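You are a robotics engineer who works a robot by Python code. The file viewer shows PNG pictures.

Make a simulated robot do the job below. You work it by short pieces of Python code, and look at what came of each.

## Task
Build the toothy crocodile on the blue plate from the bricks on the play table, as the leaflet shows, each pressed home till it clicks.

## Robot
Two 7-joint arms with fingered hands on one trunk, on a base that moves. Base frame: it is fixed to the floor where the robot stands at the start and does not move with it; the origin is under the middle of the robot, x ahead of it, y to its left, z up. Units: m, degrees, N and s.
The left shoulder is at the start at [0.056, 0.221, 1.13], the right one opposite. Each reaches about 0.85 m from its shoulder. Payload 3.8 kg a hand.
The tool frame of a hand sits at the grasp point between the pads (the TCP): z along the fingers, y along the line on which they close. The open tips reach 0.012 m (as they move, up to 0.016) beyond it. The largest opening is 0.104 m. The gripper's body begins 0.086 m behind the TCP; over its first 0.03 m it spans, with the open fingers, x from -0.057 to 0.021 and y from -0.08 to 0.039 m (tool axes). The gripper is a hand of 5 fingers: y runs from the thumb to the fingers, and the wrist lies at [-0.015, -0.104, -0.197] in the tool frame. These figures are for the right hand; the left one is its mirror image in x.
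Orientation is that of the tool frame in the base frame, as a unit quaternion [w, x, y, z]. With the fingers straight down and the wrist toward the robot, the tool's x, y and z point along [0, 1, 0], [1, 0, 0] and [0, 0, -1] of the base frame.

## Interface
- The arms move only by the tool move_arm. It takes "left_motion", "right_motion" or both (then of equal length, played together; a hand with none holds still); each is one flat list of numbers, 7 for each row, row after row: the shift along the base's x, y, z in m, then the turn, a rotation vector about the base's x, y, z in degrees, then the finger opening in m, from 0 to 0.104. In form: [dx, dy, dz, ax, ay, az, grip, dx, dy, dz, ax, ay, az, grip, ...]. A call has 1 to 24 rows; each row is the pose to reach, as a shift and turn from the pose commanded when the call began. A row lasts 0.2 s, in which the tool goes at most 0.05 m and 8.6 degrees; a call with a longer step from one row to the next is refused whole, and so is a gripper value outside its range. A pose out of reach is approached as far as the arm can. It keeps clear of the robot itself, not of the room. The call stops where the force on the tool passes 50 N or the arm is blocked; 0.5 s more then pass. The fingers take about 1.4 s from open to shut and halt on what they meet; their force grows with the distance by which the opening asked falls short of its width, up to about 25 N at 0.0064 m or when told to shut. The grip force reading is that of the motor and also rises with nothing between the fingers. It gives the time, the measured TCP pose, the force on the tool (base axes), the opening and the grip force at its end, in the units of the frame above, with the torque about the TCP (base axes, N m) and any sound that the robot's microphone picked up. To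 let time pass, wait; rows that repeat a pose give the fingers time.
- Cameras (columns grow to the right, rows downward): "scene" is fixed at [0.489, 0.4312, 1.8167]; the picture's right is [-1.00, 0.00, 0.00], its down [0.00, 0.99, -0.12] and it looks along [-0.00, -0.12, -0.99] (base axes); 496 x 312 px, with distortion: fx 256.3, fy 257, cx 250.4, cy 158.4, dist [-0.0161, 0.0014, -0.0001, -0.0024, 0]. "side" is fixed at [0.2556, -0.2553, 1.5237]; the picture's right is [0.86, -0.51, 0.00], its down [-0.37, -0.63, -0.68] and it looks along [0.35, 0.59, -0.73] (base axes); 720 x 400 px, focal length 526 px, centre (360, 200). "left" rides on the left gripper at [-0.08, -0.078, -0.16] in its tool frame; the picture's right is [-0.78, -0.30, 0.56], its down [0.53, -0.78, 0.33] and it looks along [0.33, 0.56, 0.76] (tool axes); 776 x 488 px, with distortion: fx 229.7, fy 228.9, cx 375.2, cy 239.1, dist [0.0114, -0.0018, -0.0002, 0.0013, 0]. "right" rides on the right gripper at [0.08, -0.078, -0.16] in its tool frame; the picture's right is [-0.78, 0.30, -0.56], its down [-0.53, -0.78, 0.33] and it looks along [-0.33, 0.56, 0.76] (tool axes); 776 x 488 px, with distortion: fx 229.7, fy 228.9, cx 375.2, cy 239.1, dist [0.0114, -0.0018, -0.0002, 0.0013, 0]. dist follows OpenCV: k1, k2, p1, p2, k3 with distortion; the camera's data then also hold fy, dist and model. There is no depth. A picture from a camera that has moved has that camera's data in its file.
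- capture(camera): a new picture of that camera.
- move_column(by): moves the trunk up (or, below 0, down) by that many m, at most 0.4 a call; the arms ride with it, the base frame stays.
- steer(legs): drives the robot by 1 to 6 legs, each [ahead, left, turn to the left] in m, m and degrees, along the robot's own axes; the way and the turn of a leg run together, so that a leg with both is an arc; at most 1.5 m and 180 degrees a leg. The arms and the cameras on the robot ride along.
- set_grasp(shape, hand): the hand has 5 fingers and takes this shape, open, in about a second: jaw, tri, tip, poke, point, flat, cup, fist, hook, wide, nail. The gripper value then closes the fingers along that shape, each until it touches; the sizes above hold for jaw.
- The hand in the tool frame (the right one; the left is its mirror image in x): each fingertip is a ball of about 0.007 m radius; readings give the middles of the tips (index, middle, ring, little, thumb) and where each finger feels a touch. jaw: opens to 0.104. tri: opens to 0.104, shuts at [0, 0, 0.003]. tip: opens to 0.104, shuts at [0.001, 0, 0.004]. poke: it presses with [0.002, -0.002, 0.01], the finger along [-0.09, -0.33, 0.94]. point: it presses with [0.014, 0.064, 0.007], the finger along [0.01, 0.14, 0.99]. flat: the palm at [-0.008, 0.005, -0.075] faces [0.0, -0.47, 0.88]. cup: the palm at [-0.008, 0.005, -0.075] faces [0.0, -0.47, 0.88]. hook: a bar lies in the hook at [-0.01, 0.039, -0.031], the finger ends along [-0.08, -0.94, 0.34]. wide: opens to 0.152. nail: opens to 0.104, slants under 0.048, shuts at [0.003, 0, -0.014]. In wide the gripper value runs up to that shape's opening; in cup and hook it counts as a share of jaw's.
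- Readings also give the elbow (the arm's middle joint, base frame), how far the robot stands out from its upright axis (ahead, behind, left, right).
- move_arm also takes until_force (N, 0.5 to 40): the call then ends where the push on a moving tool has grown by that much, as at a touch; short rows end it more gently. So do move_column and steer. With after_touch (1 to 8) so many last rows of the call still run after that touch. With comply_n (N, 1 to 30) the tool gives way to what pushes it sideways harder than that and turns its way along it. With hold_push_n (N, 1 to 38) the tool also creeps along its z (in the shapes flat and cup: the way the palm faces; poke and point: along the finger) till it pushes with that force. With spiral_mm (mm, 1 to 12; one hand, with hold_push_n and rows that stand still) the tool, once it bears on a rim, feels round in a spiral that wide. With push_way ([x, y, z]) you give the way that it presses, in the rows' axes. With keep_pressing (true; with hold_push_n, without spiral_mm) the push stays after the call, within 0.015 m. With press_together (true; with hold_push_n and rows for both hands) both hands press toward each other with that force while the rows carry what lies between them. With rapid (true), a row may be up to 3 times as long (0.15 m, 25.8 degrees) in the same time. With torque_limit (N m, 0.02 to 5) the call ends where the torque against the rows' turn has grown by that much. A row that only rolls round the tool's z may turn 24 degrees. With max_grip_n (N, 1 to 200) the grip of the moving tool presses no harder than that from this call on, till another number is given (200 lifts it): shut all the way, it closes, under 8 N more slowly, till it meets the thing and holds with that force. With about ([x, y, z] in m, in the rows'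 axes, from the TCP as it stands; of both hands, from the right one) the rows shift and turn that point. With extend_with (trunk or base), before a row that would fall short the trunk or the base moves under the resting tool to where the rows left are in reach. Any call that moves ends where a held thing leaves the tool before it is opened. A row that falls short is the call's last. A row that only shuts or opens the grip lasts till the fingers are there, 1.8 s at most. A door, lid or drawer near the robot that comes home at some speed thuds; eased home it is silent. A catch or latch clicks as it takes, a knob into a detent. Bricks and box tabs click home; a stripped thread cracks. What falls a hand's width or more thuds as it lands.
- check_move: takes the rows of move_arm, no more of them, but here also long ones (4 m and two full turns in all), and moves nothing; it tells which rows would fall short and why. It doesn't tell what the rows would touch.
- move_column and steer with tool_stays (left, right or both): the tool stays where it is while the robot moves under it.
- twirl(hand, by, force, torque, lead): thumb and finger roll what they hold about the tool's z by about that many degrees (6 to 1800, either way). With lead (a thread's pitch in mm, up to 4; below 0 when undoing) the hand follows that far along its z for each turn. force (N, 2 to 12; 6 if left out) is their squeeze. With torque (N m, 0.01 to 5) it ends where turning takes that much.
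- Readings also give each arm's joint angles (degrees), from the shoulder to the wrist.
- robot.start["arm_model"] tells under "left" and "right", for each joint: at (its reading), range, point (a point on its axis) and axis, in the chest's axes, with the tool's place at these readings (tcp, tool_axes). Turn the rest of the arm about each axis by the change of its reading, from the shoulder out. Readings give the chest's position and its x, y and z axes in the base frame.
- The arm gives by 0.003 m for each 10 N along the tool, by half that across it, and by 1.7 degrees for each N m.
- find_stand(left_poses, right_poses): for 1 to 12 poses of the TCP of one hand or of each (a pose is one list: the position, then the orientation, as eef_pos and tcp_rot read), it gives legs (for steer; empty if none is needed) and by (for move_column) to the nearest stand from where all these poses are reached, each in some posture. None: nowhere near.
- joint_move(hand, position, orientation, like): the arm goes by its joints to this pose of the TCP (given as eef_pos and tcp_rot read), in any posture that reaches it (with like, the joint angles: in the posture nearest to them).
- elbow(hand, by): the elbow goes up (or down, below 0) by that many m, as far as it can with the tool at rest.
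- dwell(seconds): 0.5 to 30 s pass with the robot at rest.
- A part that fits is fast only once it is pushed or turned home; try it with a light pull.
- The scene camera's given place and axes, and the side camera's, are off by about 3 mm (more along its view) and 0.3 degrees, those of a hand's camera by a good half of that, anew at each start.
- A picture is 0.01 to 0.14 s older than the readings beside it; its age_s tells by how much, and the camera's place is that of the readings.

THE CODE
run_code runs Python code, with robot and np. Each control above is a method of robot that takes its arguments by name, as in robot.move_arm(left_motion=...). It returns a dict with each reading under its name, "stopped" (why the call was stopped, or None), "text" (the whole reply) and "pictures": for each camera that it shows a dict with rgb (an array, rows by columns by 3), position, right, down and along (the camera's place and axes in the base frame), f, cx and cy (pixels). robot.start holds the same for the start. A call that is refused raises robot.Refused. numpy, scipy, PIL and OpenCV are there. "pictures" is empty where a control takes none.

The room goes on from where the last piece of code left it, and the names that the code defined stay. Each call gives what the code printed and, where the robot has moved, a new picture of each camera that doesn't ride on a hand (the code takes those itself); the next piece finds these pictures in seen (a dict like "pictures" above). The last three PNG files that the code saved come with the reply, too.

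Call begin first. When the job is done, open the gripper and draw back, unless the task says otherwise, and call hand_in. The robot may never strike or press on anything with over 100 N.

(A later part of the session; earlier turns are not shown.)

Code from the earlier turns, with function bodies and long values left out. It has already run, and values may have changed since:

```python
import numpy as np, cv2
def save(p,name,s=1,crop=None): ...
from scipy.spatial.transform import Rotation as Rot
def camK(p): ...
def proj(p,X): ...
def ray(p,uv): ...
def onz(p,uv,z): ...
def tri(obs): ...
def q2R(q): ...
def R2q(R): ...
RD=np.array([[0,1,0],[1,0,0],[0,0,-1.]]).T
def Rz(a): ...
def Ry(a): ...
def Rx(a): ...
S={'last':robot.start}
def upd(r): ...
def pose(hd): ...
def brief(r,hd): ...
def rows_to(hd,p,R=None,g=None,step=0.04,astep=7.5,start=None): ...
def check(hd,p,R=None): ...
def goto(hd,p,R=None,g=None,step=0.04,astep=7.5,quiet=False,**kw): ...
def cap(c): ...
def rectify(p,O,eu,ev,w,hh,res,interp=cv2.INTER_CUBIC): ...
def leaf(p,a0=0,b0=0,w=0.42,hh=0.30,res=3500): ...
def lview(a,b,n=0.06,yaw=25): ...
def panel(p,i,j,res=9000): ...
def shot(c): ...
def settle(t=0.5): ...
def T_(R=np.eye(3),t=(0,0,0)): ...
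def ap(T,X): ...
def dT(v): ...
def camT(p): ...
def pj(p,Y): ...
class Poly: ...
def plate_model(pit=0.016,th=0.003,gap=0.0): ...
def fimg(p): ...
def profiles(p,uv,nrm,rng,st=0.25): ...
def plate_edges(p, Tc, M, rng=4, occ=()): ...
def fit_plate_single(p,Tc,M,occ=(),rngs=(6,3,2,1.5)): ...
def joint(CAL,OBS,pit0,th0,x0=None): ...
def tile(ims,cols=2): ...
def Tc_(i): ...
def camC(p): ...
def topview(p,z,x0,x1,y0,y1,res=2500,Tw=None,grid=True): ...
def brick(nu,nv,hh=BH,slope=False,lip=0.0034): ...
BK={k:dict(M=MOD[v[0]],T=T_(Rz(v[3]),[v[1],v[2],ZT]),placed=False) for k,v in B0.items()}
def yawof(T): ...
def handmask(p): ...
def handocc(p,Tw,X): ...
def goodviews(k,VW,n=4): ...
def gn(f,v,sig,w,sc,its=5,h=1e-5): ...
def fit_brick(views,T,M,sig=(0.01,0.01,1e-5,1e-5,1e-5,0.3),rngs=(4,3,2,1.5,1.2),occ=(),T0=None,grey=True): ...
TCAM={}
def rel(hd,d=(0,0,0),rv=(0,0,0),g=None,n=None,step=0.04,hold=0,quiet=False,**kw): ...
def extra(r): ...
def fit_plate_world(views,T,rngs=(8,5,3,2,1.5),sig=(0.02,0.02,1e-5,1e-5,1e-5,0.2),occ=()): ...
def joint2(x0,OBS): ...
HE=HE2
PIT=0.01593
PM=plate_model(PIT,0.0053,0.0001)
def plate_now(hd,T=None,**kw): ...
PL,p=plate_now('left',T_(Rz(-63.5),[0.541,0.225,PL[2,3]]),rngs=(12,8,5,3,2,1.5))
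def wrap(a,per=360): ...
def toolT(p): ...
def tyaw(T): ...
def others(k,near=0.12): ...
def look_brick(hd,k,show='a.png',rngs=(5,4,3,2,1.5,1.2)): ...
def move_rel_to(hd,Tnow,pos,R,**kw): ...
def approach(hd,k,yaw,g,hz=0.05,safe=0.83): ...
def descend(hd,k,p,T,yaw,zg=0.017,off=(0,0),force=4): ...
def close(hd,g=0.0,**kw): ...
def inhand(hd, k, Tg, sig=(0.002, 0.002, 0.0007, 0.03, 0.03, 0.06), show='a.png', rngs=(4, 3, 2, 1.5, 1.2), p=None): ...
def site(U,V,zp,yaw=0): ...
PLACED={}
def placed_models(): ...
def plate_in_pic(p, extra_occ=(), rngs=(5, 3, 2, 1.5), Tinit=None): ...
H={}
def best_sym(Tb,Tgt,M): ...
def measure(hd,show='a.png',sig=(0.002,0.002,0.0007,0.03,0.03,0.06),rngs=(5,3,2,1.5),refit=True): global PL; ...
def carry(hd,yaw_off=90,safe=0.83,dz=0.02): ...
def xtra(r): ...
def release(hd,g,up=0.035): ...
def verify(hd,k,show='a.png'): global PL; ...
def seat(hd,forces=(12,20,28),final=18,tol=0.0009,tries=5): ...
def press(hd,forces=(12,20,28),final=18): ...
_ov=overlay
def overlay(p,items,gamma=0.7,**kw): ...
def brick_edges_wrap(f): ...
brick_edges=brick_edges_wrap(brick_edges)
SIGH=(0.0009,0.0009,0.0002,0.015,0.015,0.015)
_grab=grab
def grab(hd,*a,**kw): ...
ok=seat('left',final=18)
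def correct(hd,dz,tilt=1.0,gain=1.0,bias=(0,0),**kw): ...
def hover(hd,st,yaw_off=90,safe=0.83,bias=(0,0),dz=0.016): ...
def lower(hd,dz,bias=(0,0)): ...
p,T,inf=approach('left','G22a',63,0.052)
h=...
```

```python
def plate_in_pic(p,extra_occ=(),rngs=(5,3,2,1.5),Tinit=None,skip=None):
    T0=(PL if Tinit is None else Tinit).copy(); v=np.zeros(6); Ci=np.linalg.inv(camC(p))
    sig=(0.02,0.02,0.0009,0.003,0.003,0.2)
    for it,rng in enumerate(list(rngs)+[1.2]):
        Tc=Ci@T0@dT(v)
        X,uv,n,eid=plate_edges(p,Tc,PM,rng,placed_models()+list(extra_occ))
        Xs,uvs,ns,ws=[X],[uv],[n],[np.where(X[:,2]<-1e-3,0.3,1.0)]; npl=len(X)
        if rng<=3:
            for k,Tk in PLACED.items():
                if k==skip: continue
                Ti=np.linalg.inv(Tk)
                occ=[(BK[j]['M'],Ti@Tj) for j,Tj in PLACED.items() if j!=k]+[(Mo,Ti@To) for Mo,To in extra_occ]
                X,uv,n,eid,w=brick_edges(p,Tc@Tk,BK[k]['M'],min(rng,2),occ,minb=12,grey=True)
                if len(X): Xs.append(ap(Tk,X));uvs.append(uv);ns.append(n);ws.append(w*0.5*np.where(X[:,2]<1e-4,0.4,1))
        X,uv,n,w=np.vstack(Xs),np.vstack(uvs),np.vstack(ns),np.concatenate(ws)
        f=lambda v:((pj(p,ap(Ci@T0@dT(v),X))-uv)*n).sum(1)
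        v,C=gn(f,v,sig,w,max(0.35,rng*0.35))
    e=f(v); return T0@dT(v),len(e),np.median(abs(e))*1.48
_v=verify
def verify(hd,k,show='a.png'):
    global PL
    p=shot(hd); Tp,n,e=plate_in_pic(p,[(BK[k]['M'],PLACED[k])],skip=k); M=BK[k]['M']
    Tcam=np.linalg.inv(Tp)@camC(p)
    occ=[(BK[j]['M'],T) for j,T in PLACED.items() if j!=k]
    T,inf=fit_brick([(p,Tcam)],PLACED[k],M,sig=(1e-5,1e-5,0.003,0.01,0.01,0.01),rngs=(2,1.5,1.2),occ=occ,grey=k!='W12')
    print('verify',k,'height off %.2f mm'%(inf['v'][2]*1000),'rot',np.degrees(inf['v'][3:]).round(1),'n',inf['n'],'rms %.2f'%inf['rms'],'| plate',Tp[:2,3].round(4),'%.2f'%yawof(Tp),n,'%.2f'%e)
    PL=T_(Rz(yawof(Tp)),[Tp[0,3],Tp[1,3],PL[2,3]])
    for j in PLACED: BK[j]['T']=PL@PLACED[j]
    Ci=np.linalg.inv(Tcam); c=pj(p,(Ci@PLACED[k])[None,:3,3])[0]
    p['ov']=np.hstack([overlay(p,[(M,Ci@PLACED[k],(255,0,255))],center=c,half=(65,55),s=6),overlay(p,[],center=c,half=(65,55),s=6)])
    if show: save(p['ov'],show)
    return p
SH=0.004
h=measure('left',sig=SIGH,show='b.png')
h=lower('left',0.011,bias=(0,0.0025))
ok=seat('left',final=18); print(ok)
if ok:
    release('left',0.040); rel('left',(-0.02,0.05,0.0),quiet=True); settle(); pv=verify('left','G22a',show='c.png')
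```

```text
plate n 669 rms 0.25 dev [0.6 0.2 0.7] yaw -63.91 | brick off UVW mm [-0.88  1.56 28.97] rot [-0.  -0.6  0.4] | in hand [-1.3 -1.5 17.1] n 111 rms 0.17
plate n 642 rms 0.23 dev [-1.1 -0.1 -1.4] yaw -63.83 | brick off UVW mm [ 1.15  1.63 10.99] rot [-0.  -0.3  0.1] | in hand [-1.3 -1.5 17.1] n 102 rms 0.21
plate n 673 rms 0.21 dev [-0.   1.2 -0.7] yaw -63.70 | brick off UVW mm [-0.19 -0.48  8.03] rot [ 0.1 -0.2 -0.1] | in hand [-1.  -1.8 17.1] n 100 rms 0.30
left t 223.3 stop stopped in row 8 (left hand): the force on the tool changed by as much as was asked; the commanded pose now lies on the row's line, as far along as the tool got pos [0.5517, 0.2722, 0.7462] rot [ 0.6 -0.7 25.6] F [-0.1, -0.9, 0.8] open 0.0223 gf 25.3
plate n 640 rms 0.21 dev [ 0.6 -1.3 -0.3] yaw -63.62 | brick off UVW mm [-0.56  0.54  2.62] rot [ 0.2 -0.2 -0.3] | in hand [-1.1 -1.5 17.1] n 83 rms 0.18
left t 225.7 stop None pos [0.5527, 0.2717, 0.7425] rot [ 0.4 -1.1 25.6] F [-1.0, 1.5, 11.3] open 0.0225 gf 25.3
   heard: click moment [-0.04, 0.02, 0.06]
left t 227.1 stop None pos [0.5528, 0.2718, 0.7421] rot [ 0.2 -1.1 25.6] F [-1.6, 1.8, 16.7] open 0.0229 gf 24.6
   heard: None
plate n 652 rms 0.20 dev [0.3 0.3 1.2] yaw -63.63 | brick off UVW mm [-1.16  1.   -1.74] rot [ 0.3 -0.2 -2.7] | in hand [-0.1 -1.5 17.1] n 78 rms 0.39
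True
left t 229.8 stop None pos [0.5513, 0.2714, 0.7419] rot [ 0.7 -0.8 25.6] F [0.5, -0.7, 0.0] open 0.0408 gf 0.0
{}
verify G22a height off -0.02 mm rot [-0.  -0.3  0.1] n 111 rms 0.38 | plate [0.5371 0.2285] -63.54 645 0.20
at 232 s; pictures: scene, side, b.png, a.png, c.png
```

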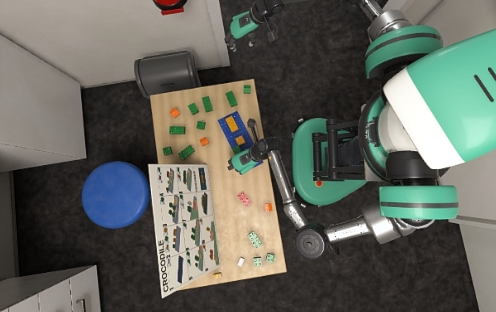

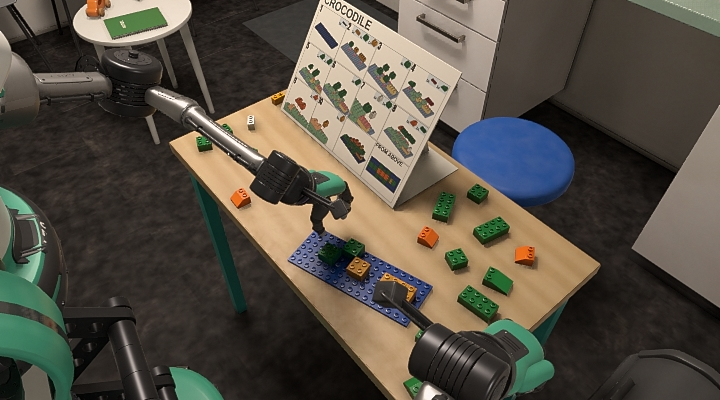

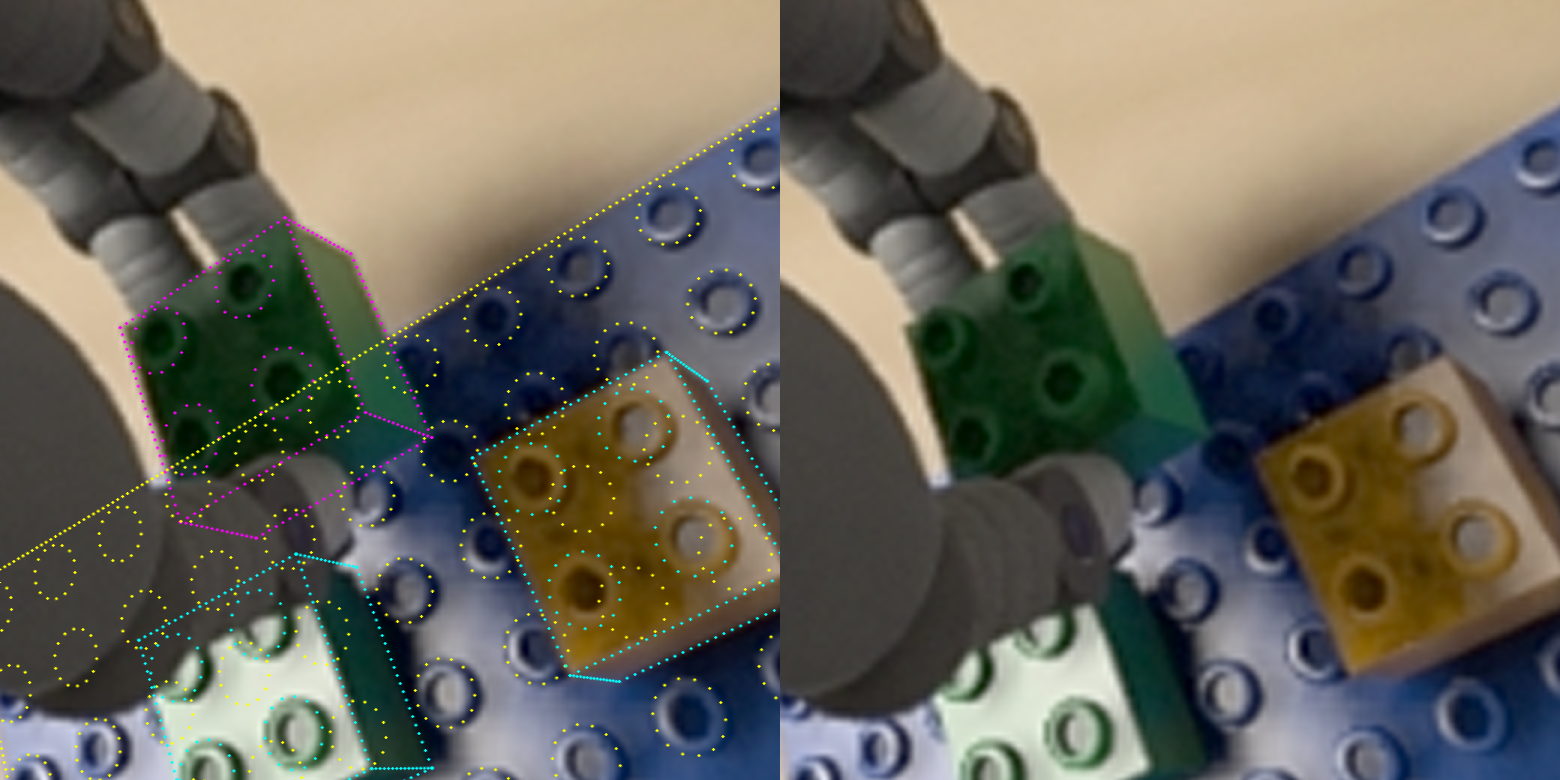

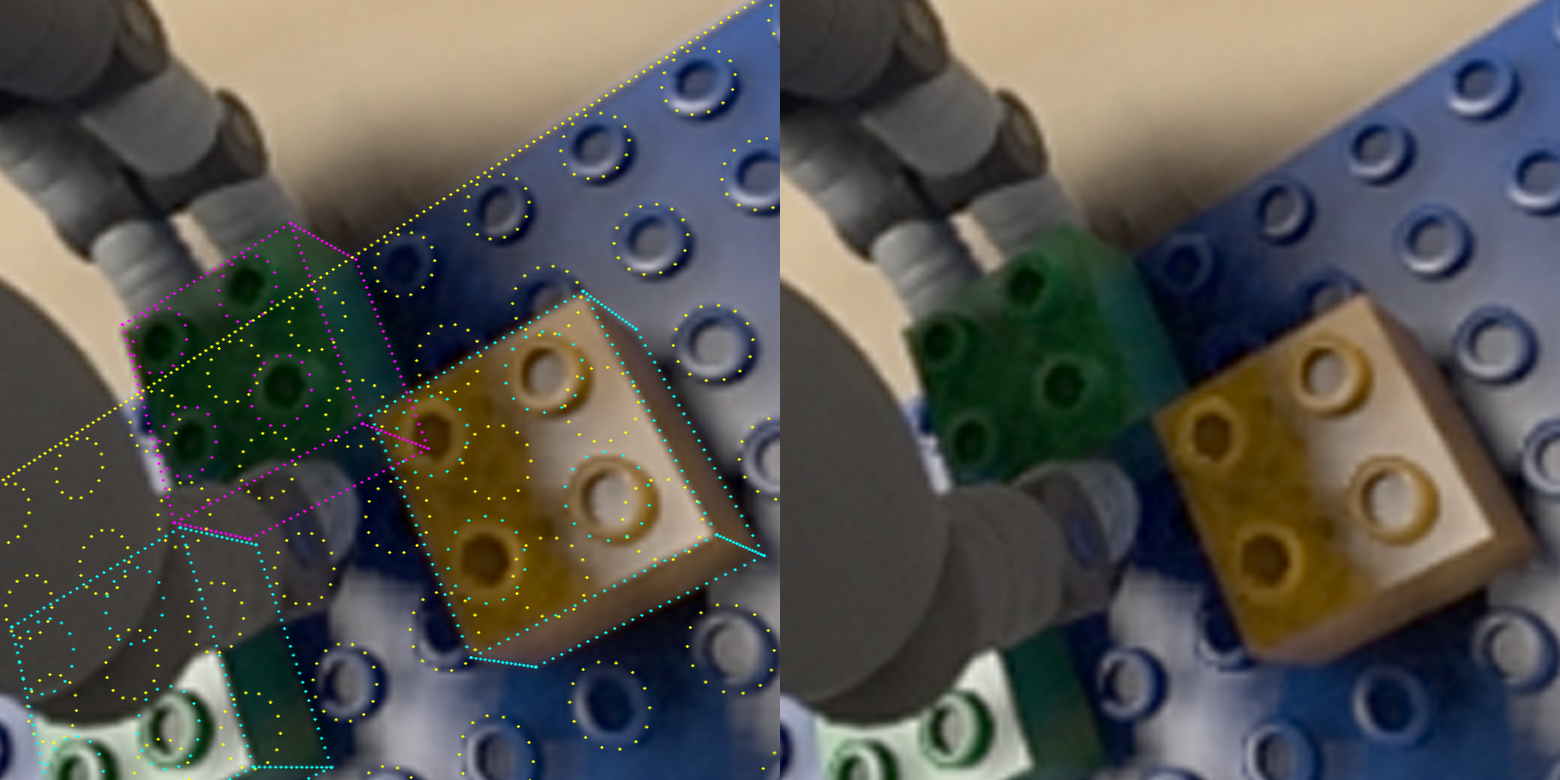

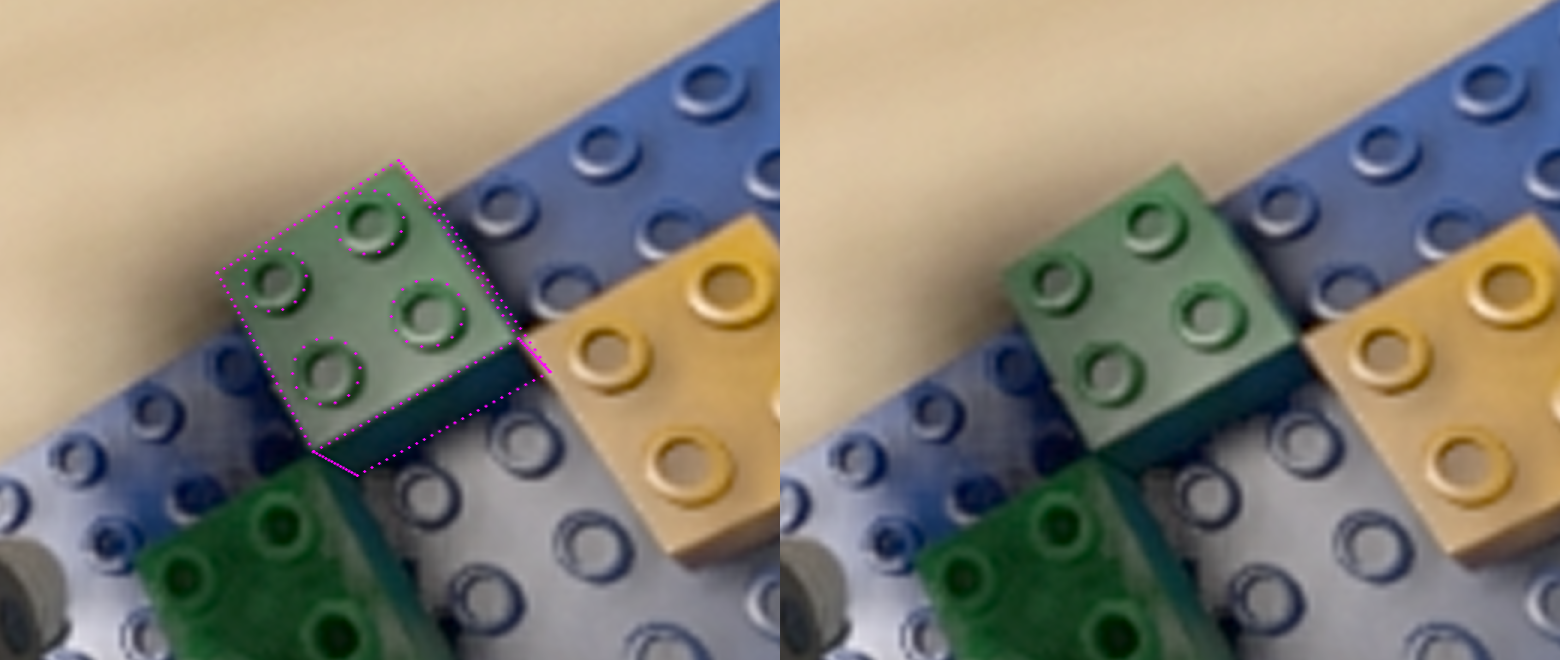

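```python
def measure(hd,show='a.png',sig=None,rngs=(5,3,2,1.5),refit=True):
    global PL
    sig=sig or SIGH
    h=H[hd]; k=h['k']; M=BK[k]['M']; p=shot(hd)
    Tt=toolT(p)
    Tp,n,e=plate_in_pic(p,[(M,np.linalg.inv(PL)@Tt@h['Tg'])],rngs=rngs)
    if refit:
        occ=[(Mo,np.linalg.inv(Tt)@Tp@To) for Mo,To in placed_models()]
        Tg,inf=fit_brick([(p,TCAM[hd]@HE[hd])],h['Tg'],M,sig=sig,rngs=(2,1.5,1.2),grey=k!='W12',T0=h['Tg0'],occ=occ); h['Tg']=Tg
    else: Tg=h['Tg']; inf=dict(n=0,rms=0)
    Tb=Tt@Tg; moved=(Tp-PL)[:3,3]*1000
    Trel=np.linalg.inv(Tp)@Tb; Tgt=best_sym(Trel,h['site'],M)
    d=(Trel-Tgt)[:3,3]; rv=Rot.from_matrix(Trel[:3,:3]@Tgt[:3,:3].T).as_rotvec(degrees=True)
    print(' off UVW',(d*1000).round(1),'rot',rv.round(1),'| plate',n,'%.2f'%e,moved.round(1),'%.1f'%yawof(Tp),'| hand',(Tg[:3,3]*1000).round(1),inf['n'],'%.2f'%inf['rms'])
    Ci=np.linalg.inv(camC(p)); c=pj(p,(Ci@Tb)[None,:3,3])[0]
    if show:
        items=[(M,Ci@Tb,(255,0,255)),(PM,Ci@Tp,(255,255,0))]+[(Mo,Ci@Tp@To,(0,255,255)) for Mo,To in placed_models()]
        cc=c+[10 if hd=='left' else -10,0]
        p['ov']=np.hstack([overlay(p,items,center=cc,half=(65,60),s=6,studs=len(PLACED)<6),overlay(p,[],center=cc,half=(65,60),s=6)])
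        save(p['ov'],show)
    PL=T_(Rz(yawof(Tp)),[Tp[0,3],Tp[1,3],PL[2,3]])
    h.update(p=p,Tp=Tp,Tb=Tb,Tt=Tt,Tgt=Tgt,d=d,rv=rv,pn=n,pe=e); return h
def finish(hd,g=0.040,up=0.035):
    k=H[hd]['k']; release(hd,g,up)
    Rt=pose(hd)[1]; rel(hd,Rt@np.array([0.05 if hd=='left' else -0.05,0.005,0]),quiet=True); settle(); return verify(hd,k,show='c.png')
p,T,inf=approach('left','G22c',76.5,0.050)
h=grab('left','G22c',p,T,76.5)
if h: h=hover('left',site(2,2,0),bias=(0,0.003),dz=0.028)
if h:
    h=lower('left',0.011,bias=(0,0.0025))
    ok=seat('left',final=18); print(ok)
    if ok: finish('left')
```

```text
left t 237.0 stop None pos [0.4133, 0.7117, 0.7691] rot [ 0.1  0.3 76.4] F [0.4, -0.5, 0.7] open 0.0487 gf 0.0
G22c seen [0.4135 0.71  ] -13.4 shift mm [ 0.2 -1.3] n 183 rms 0.40 score 78
left t 239.5 stop None pos [0.4112, 0.7092, 0.7401] rot [-0.2  0.  76.2] F [0.8, 0.9, 0.3] open 0.0487 gf 0.1
left t 240.8 stop None pos [0.4112, 0.711, 0.737] rot [-0.3 -0.2 76.4] F [0.1, 0.9, 0.0] open 0.0487 gf 0.0
G22c seen [0.4127 0.7106] -13.5 shift mm [-0.8  0.6] n 178 rms 0.24 score 79
left t 243.4 stop None pos [0.4112, 0.7109, 0.7369] rot [-0.3 -0.2 76.4] F [-0.4, -0.2, 0.3] open 0.0237 gf 25.0
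tips [[-0.0087, 0.0195, 0.0043], [0.0089, 0.0183, 0.0042], [0.0001, -0.022, 0.0034]] touch [[-0.0096, 0.0153, 0.0041], [0.0095, 0.014, 0.0037], None, None, [-0.0001, -0.0166, 0.0029]]
start in hand [-0.   1.6 16.1]
left t 244.6 stop None pos [0.411, 0.7095, 0.7769] rot [-0.3 -0.3 76.4] F [0.7, -0.2, -0.5] open 0.0237 gf 24.8
in hand [-0.1 -1.5 16.2] tilt [ 0.3 -1.3] yaw -88.0 n 122 rms 0.24 sd [0.24 0.34 0.2 ] [1.  0.6 0.5]
left t 250.5 stop None pos [0.5807, 0.2161, 0.7818] rot [-0.2  0.3 24.5] F [-0.6, 0.0, -0.1] open 0.0236 gf 24.9
 off UVW [-2.5  0.6 38.9] rot [-0.8  1.3  0.5] | plate 671 0.26 [-0.9 -2.2 -0.3] -63.5 | hand [ 0.3 -1.3 16.2] 112 0.30
 off UVW [-0.6  1.9 28.6] rot [-0.1  0.2  0. ] | plate 687 0.26 [1.5 0.2 0.4] -63.5 | hand [ 0.2 -1.3 16.2] 112 0.27
 off UVW [-2.2  3.1 10.4] rot [-0.   0.1 -1. ] | plate 675 0.30 [-0.9  0.4  0.2] -63.4 | hand [ 0.7 -1.5 16.2] 91 0.41
 off UVW [ 0.5 -0.2  7.4] rot [-0.1  0.2 -0. ] | plate 674 0.30 [ 0.2 -0.9 -1.2] -63.6 | hand [ 0.3 -1.5 16.2] 84 0.20
left t 257.9 stop stopped in row 7 (left hand): the force on the tool changed by as much as was asked; the commanded pose now lies on the row's line, as far along as the tool got pos [0.5806, 0.212, 0.7467] rot [-0.8 -0.5 24.7] F [0.3, 0.5, 2.1] open 0.0234 gf 25.5
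 off UVW [1.4 0.1 3.9] rot [-0.  -0.  -0.2] | plate 664 0.28 [-0.5 -0.3  0.4] -63.6 | hand [ 0.1 -1.4 16.2] 69 0.52
 off UVW [-0.5  0.   3. ] rot [0.  0.  0.5] | plate 657 0.28 [ 0.4  0.8 -0.3] -63.7 | hand [-0.  -1.5 16.2] 61 0.25
left t 261.4 stop None pos [0.5789, 0.2139, 0.7407] rot [-0.8 -0.7 25.3] F [-1.0, 1.9, 12.7] open 0.0237 gf 25.2
   heard: click moment [-0.03, 0.07, 0.0]
left t 262.8 stop None pos [0.5789, 0.214, 0.7405] rot [-1.  -0.5 25.3] F [-3.1, 3.5, 19.1] open 0.0237 gf 25.1
   heard: None
 off UVW [-0.7  0.6 -1.3] rot [ 0.  -0.2 -0.6] | plate 666 0.28 [-0.2 -0.1  0.3] -63.7 | hand [ 0.3 -1.2 16.2] 67 0.22
True
left t 265.7 stop None pos [0.5791, 0.2144, 0.7406] rot [-0.8 -0.5 25.1] F [-0.4, -0.1, 0.5] open 0.0412 gf 0.1
{}
verify G22c height off 0.32 mm rot [-0.2  0.2 -0.1] n 135 rms 0.33 | plate [0.5361 0.2259] -63.74 678 0.30
at 268 s; pictures: scene, side, b.png, a.png, c.png
```

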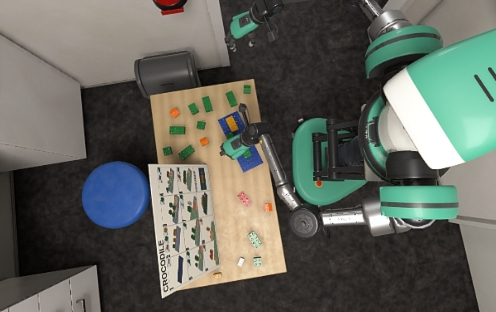

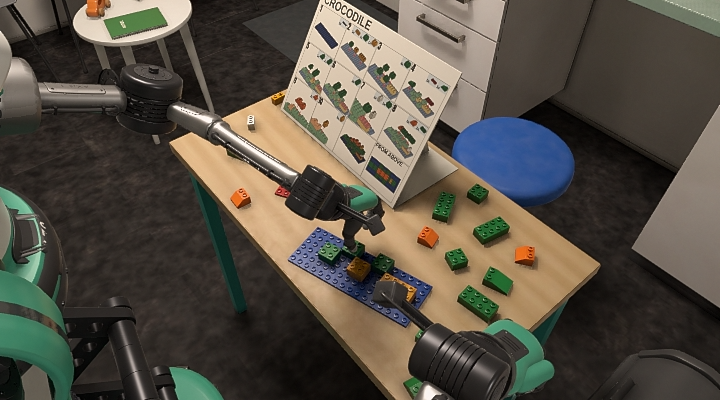

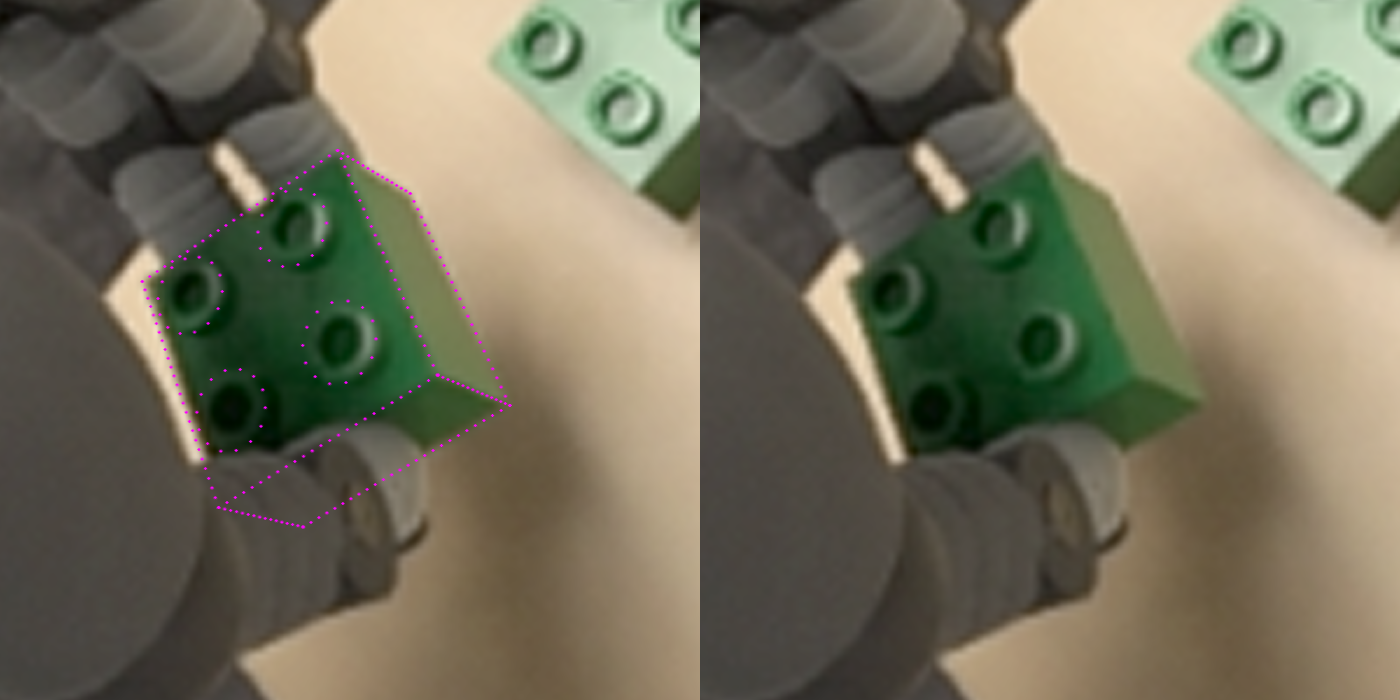

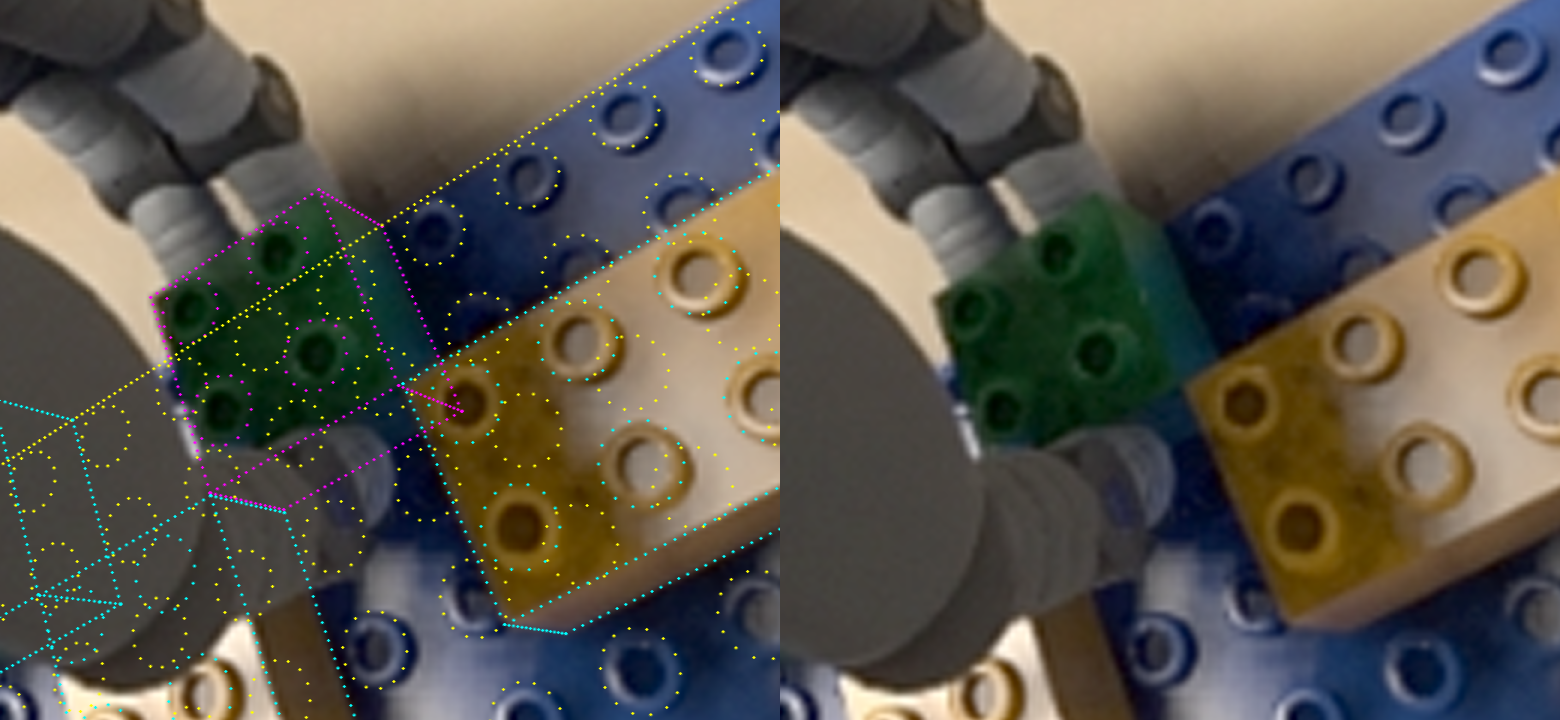

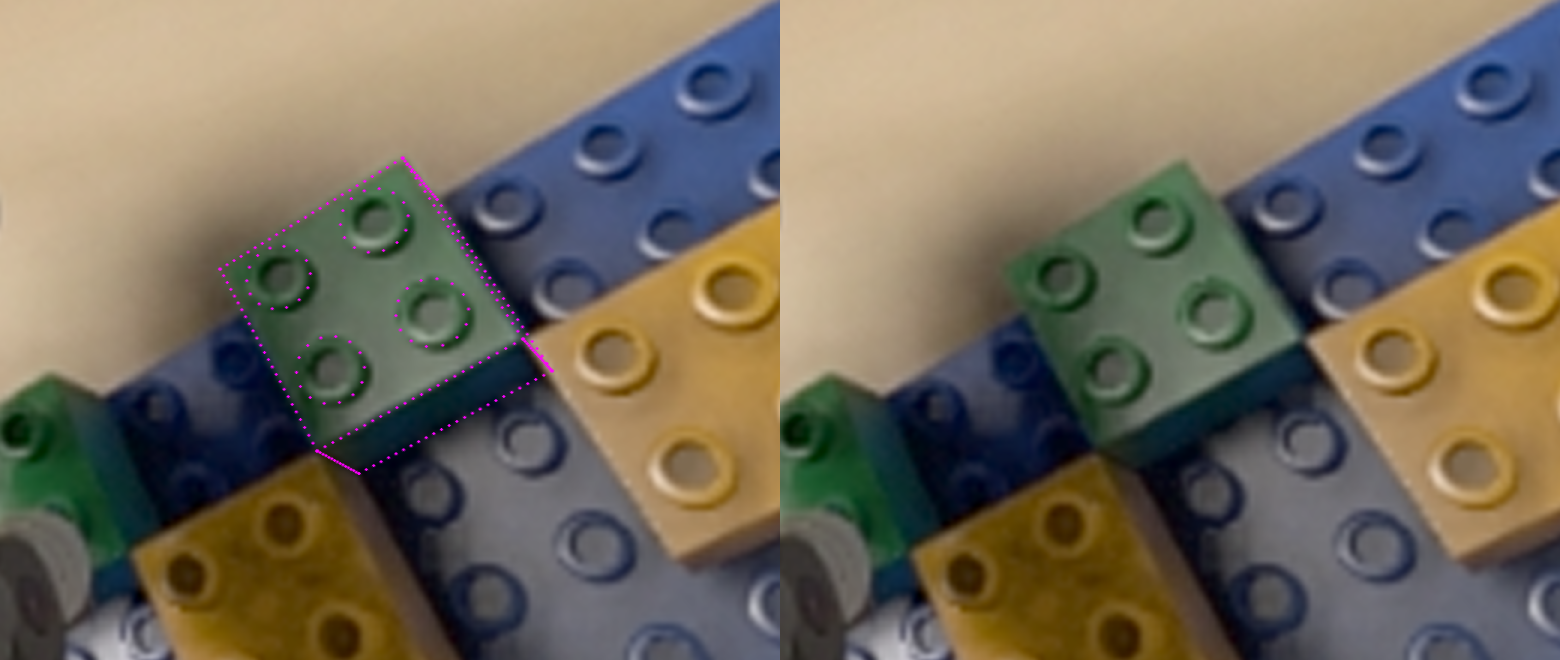

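```python
print(check('left',ap(PL,[-2*PIT,-2*PIT,0.017]),Rz(yawof(PL))@RD)[:200])
p,T,inf=approach('left','G22b',96.4,0.050)
h=grab('left','G22b',p,T,96.4,off=(-0.0035,0))
if h:
    goto('left',[0.46,0.60,0.84],Rz(40)@RD)
    h=hover('left',site(-2,-2,0),yaw_off=0,bias=(0,-0.003),dz=0.028)
```

```text
every row is in reach
left fingertips at the last pose, as now bent (base frame): [[0.498, 0.211, 0.74], [0.514, 0.219, 0.74], [0.513, 0.257, 0.8], [0.522, 0.263, 0.805], [0.481, 0.264, 0.741]]
left t 273.1 stop None pos [0.4634, 0.7246, 0.7717] rot [-0.3  0.1 96.5] F [0.4, -0.1, -0.2] open 0.0499 gf 0.1
G22b seen [0.4649 0.7279] 6.4 shift mm [0.3 1.1] n 181 rms 0.34 score 102
left t 275.8 stop None pos [0.4676, 0.7268, 0.7367] rot [-0.3  0.1 96.5] F [-0.5, -1.0, 0.3] open 0.0499 gf 0.2
G22b seen [0.465  0.7269] 6.3 shift mm [ 0.1 -1. ] n 171 rms 0.18 score 74
left t 278.2 stop None pos [0.4677, 0.7267, 0.7369] rot [-0.2  0.  96.5] F [0.3, 0.8, 0.1] open 0.0231 gf 25.1
tips [[-0.0074, 0.0197, 0.0049], [0.0081, 0.0188, 0.0043], [0.0007, -0.021, 0.0027]] touch [[-0.0081, 0.015, 0.0038], [0.009, 0.0149, 0.0037], None, None, [-0.0004, -0.017, 0.0029]]
start in hand [ 4.2  1.2 16. ]
left t 279.5 stop None pos [0.4688, 0.727, 0.777] rot [-0.2  0.  96.5] F [-0.2, -0.4, -1.1] open 0.0225 gf 24.9
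in hand [ 4.1 -0.7 16. ] tilt [ 0.1 -0.2] yaw -89.7 n 94 rms 0.15 sd [0.29 0.41 0.2 ] [1.1 0.7 0.6]
left t 281.9 stop None pos [0.4615, 0.5978, 0.8401] rot [ 0.3  0.  39.8] F [0.3, -0.5, -0.2] open 0.0225 gf 25.3
left t 286.4 stop None pos [0.4882, 0.2413, 0.7812] rot [ -0.3   0.4 -64.2] F [-0.4, 0.5, -0.6] open 0.0223 gf 25.1
 off UVW [-2.7 -0.3 37.9] rot [-0.2  0.4 -0.9] | plate 426 0.17 [ 0.7  0.4 -0.2] -63.8 | hand [ 4.1 -1.4 16. ] 77 0.28
 off UVW [ 0.9 -2.1 26.8] rot [0.3 0.2 0.1] | plate 439 0.17 [-2.2 -0.5 -0.4] -63.8 | hand [ 4.2 -1.5 16. ] 74 0.20
at 288 s; pictures: scene, side, b.png, a.png
```

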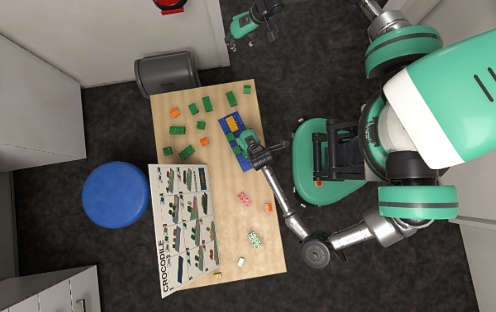

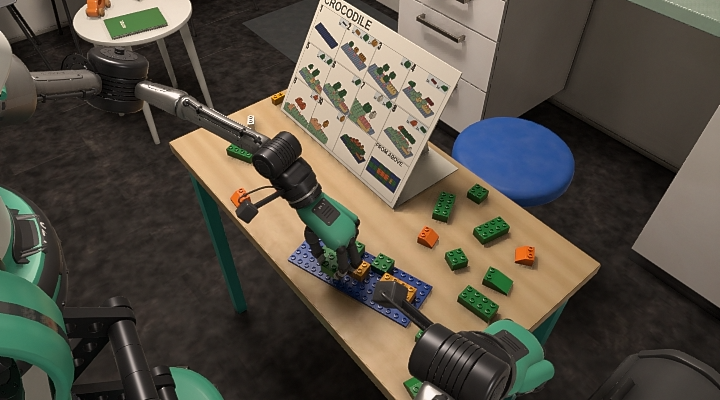

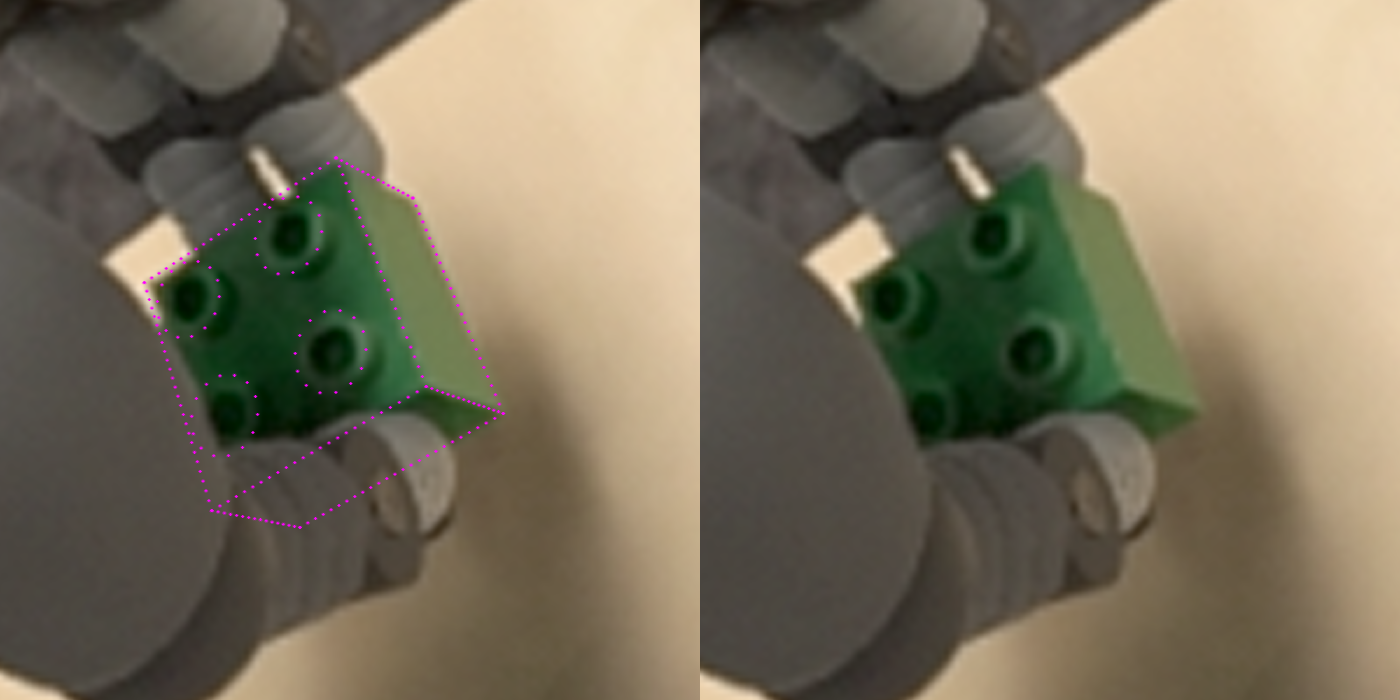

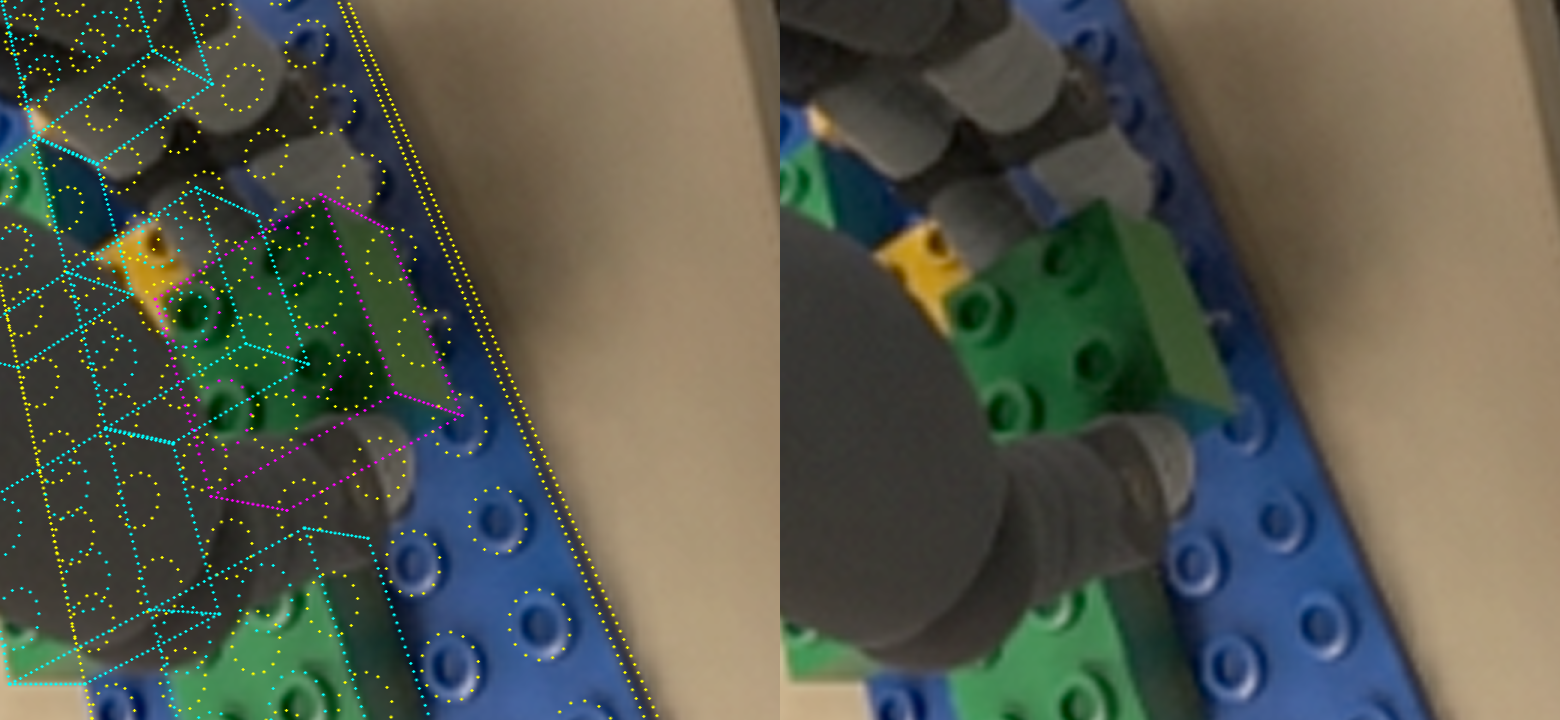

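```python
h=lower('left',0.011,bias=(0,-0.0025))
ok=seat('left',final=18); print(ok)
if ok: finish('left')
```

```text
off UVW [ 1.2 -3.6 11.2] rot [ 0.5 -0.   1.6] | plate 482 0.19 [ 0.5 -0.8 -0. ] -63.8 | hand [ 4.1 -0.5 16. ] 71 0.38
 off UVW [0.2 0.4 7.9] rot [ 0.1  0.1 -1. ] | plate 467 0.20 [0.  1.4 0.1] -63.8 | hand [ 4.5 -1.2 16. ] 56 0.10
left t 293.7 stop stopped in row 7 (left hand): the force on the tool changed by as much as was asked; the commanded pose now lies on the row's line, as far along as the tool got pos [0.4896, 0.2405, 0.7471] rot [ -0.1  -0.1 -65. ] F [-0.4, 0.4, 1.7] open 0.0223 gf 24.4
 off UVW [-0.5  0.9  3.7] rot [ 0.1  0.1 -1.2] | plate 465 0.19 [ 0.1 -1.  -0.1] -63.9 | hand [ 4.8 -1.4 16. ] 61 0.10
 off UVW [-0.5  0.1  3.6] rot [ 0.2 -0.1  0.2] | plate 428 0.21 [-0.5  1.6 -0.2] -63.8 | hand [ 4.8 -1.2 16. ] 52 0.13
left t 297.5 stop None pos [0.4867, 0.2387, 0.744] rot [  0.1  -0.3 -63.8] F [-2.4, 0.9, 10.2] open 0.0226 gf 24.6
   heard: None moment [0.08, -0.03, -0.01]
 off UVW [0.8 0.7 1.2] rot [ 1.7 -0.3  0. ] | plate 476 0.20 [ 0.8 -0.8  0.4] -63.9 | hand [ 5.1 -1.5 16. ] 58 0.29
left t 299.5 stop None pos [0.4888, 0.238, 0.7427] rot [  0.3  -0.3 -63.8] F [-2.6, 3.3, 21.5] open 0.0234 gf 25.2
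   heard: None moment [0.32, 0.14, 0.0]
 off UVW [ 0.8  0.8 -1.1] rot [ 1.2 -0.2 -0.4] | plate 464 0.16 [-2.   0.6 -1.4] -64.0 | hand [ 5.  -1.7 16. ] 65 0.37
left t 301.3 stop None pos [0.489, 0.2377, 0.7425] rot [  0.3  -0.3 -63.6] F [-2.3, 4.6, 27.3] open 0.0234 gf 25.0
   heard: None moment [0.4, 0.24, 0.01]
 off UVW [ 0.7  0.9 -1.3] rot [1.2 0.  0. ] | plate 466 0.20 [ 2.2 -0.6  0.2] -63.9 | hand [ 5.1 -2.  16. ] 67 0.18
False
at 303 s; pictures: scene, side, a.png
```

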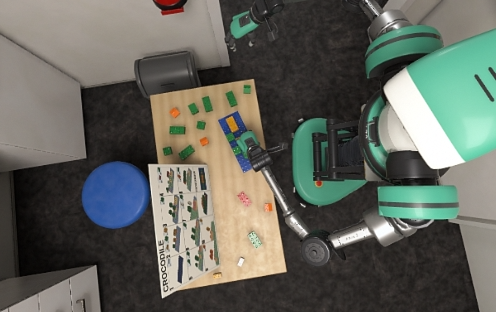

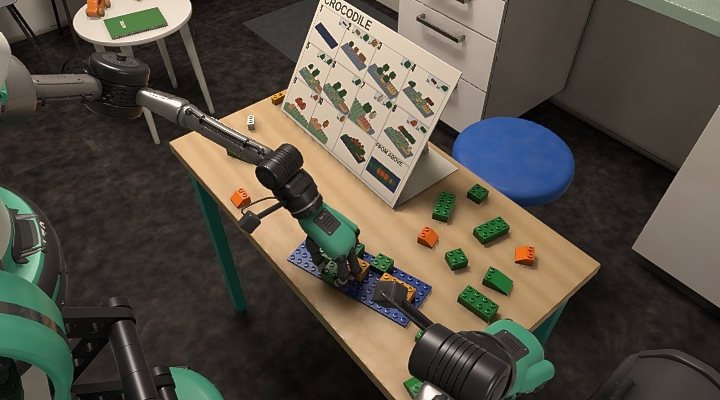

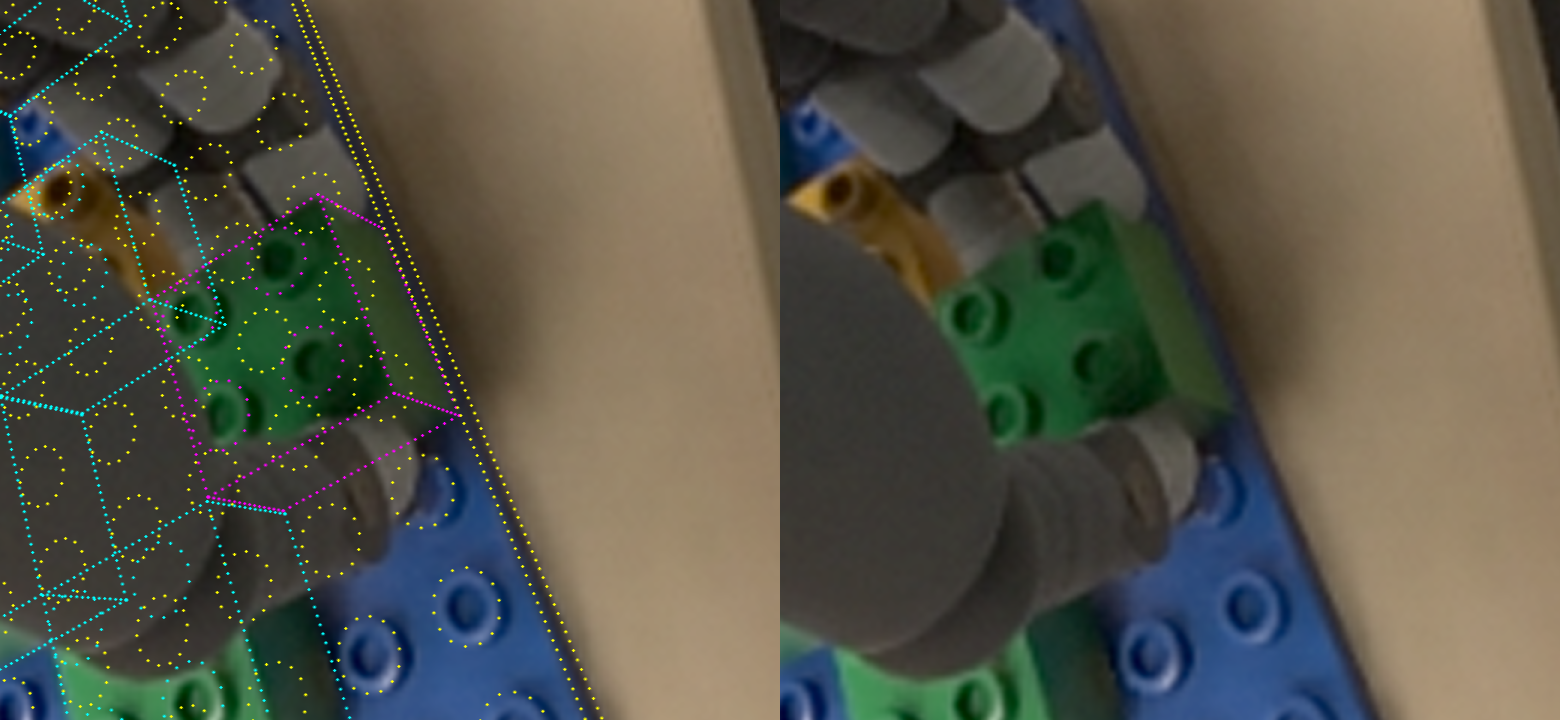

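```python
print(xtra(S['last']))
rel('left',g=0.038,n=1,hold=1); settle()
Tgt=H['left']['Tgt'].copy(); PLACED['G22b']=Tgt; pv=verify('left','G22b',show='b.png'); del PLACED['G22b']
rel('left',(0,0,0.0035)+pose('left')[1]@np.array([0.001,0,0]),hold=1)
close('left')
h=H['left']; h['Tg'][2,3]+=0.0025; h['Tg'][0,3]-=0.001; h['Tg0']=h['Tg'].copy()
ok=press('left',forces=(12,20),final=18); print(ok, xtra(S['last']))
```

```text
{'left_mean force': [0.12, 0.36, 7.7], 'left_touch': [[-0.0079, 0.014, 0.0038], [0.0081, 0.0144, 0.0029], None, None, [0.0014, -0.0175, 0.0031]]}
left t 304.2 stop None pos [0.4882, 0.2389, 0.7425] rot [  0.    0.  -63.8] F [-1.5, 0.1, 2.4] open 0.0394 gf 0.0
verify G22b height off 0.05 mm rot [-0.2  0.2  0. ] n 109 rms 0.34 | plate [0.5342 0.2282] -64.04 447 0.22
left t 305.4 stop None pos [0.4892, 0.2385, 0.7452] rot [  0.    0.2 -63.8] F [0.4, 1.0, 0.1] open 0.0399 gf 0.0
left t 306.9 stop None pos [0.4892, 0.2385, 0.7451] rot [  0.    0.  -63.8] F [-0.3, 1.0, -0.9] open 0.0254 gf 24.5
tips [[-0.0091, 0.0168, 0.0034], [0.009, 0.017, 0.0034], [0.0001, -0.0231, 0.0028]] touch [[-0.0088, 0.013, 0.0039], [0.0086, 0.0134, 0.0033], None, None, [-0.0001, -0.0189, 0.0023]]
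left t 309.1 stop None pos [0.4912, 0.2387, 0.7445] rot [  0.   -0.3 -63.8] F [-0.9, 2.3, 11.1] open 0.0229 gf 25.2
   heard: click moment [0.12, 0.06, 0.04]
left t 310.6 stop None pos [0.4914, 0.2379, 0.7443] rot [ -0.1  -0.4 -63.6] F [-3.0, 2.9, 18.6] open 0.0232 gf 24.5
   heard: None
 off UVW [ 1.3  1.5 -2.4] rot [ 0.7 -0.5 -0.4] | plate 433 0.16 [ 1.6 -0.5 -0.4] -63.6 | hand [ 4.7 -3.2 18.5] 64 0.15
True {'left_mean force': [-1.14, 2.69, 16.64], 'left_touch': [[-0.0093, 0.0125, 0.0038], [0.0103, 0.0115, 0.0029], None, None, [0.0012, -0.0202, 0.0036]]}
at 311 s; pictures: scene, side, b.png, a.png
```

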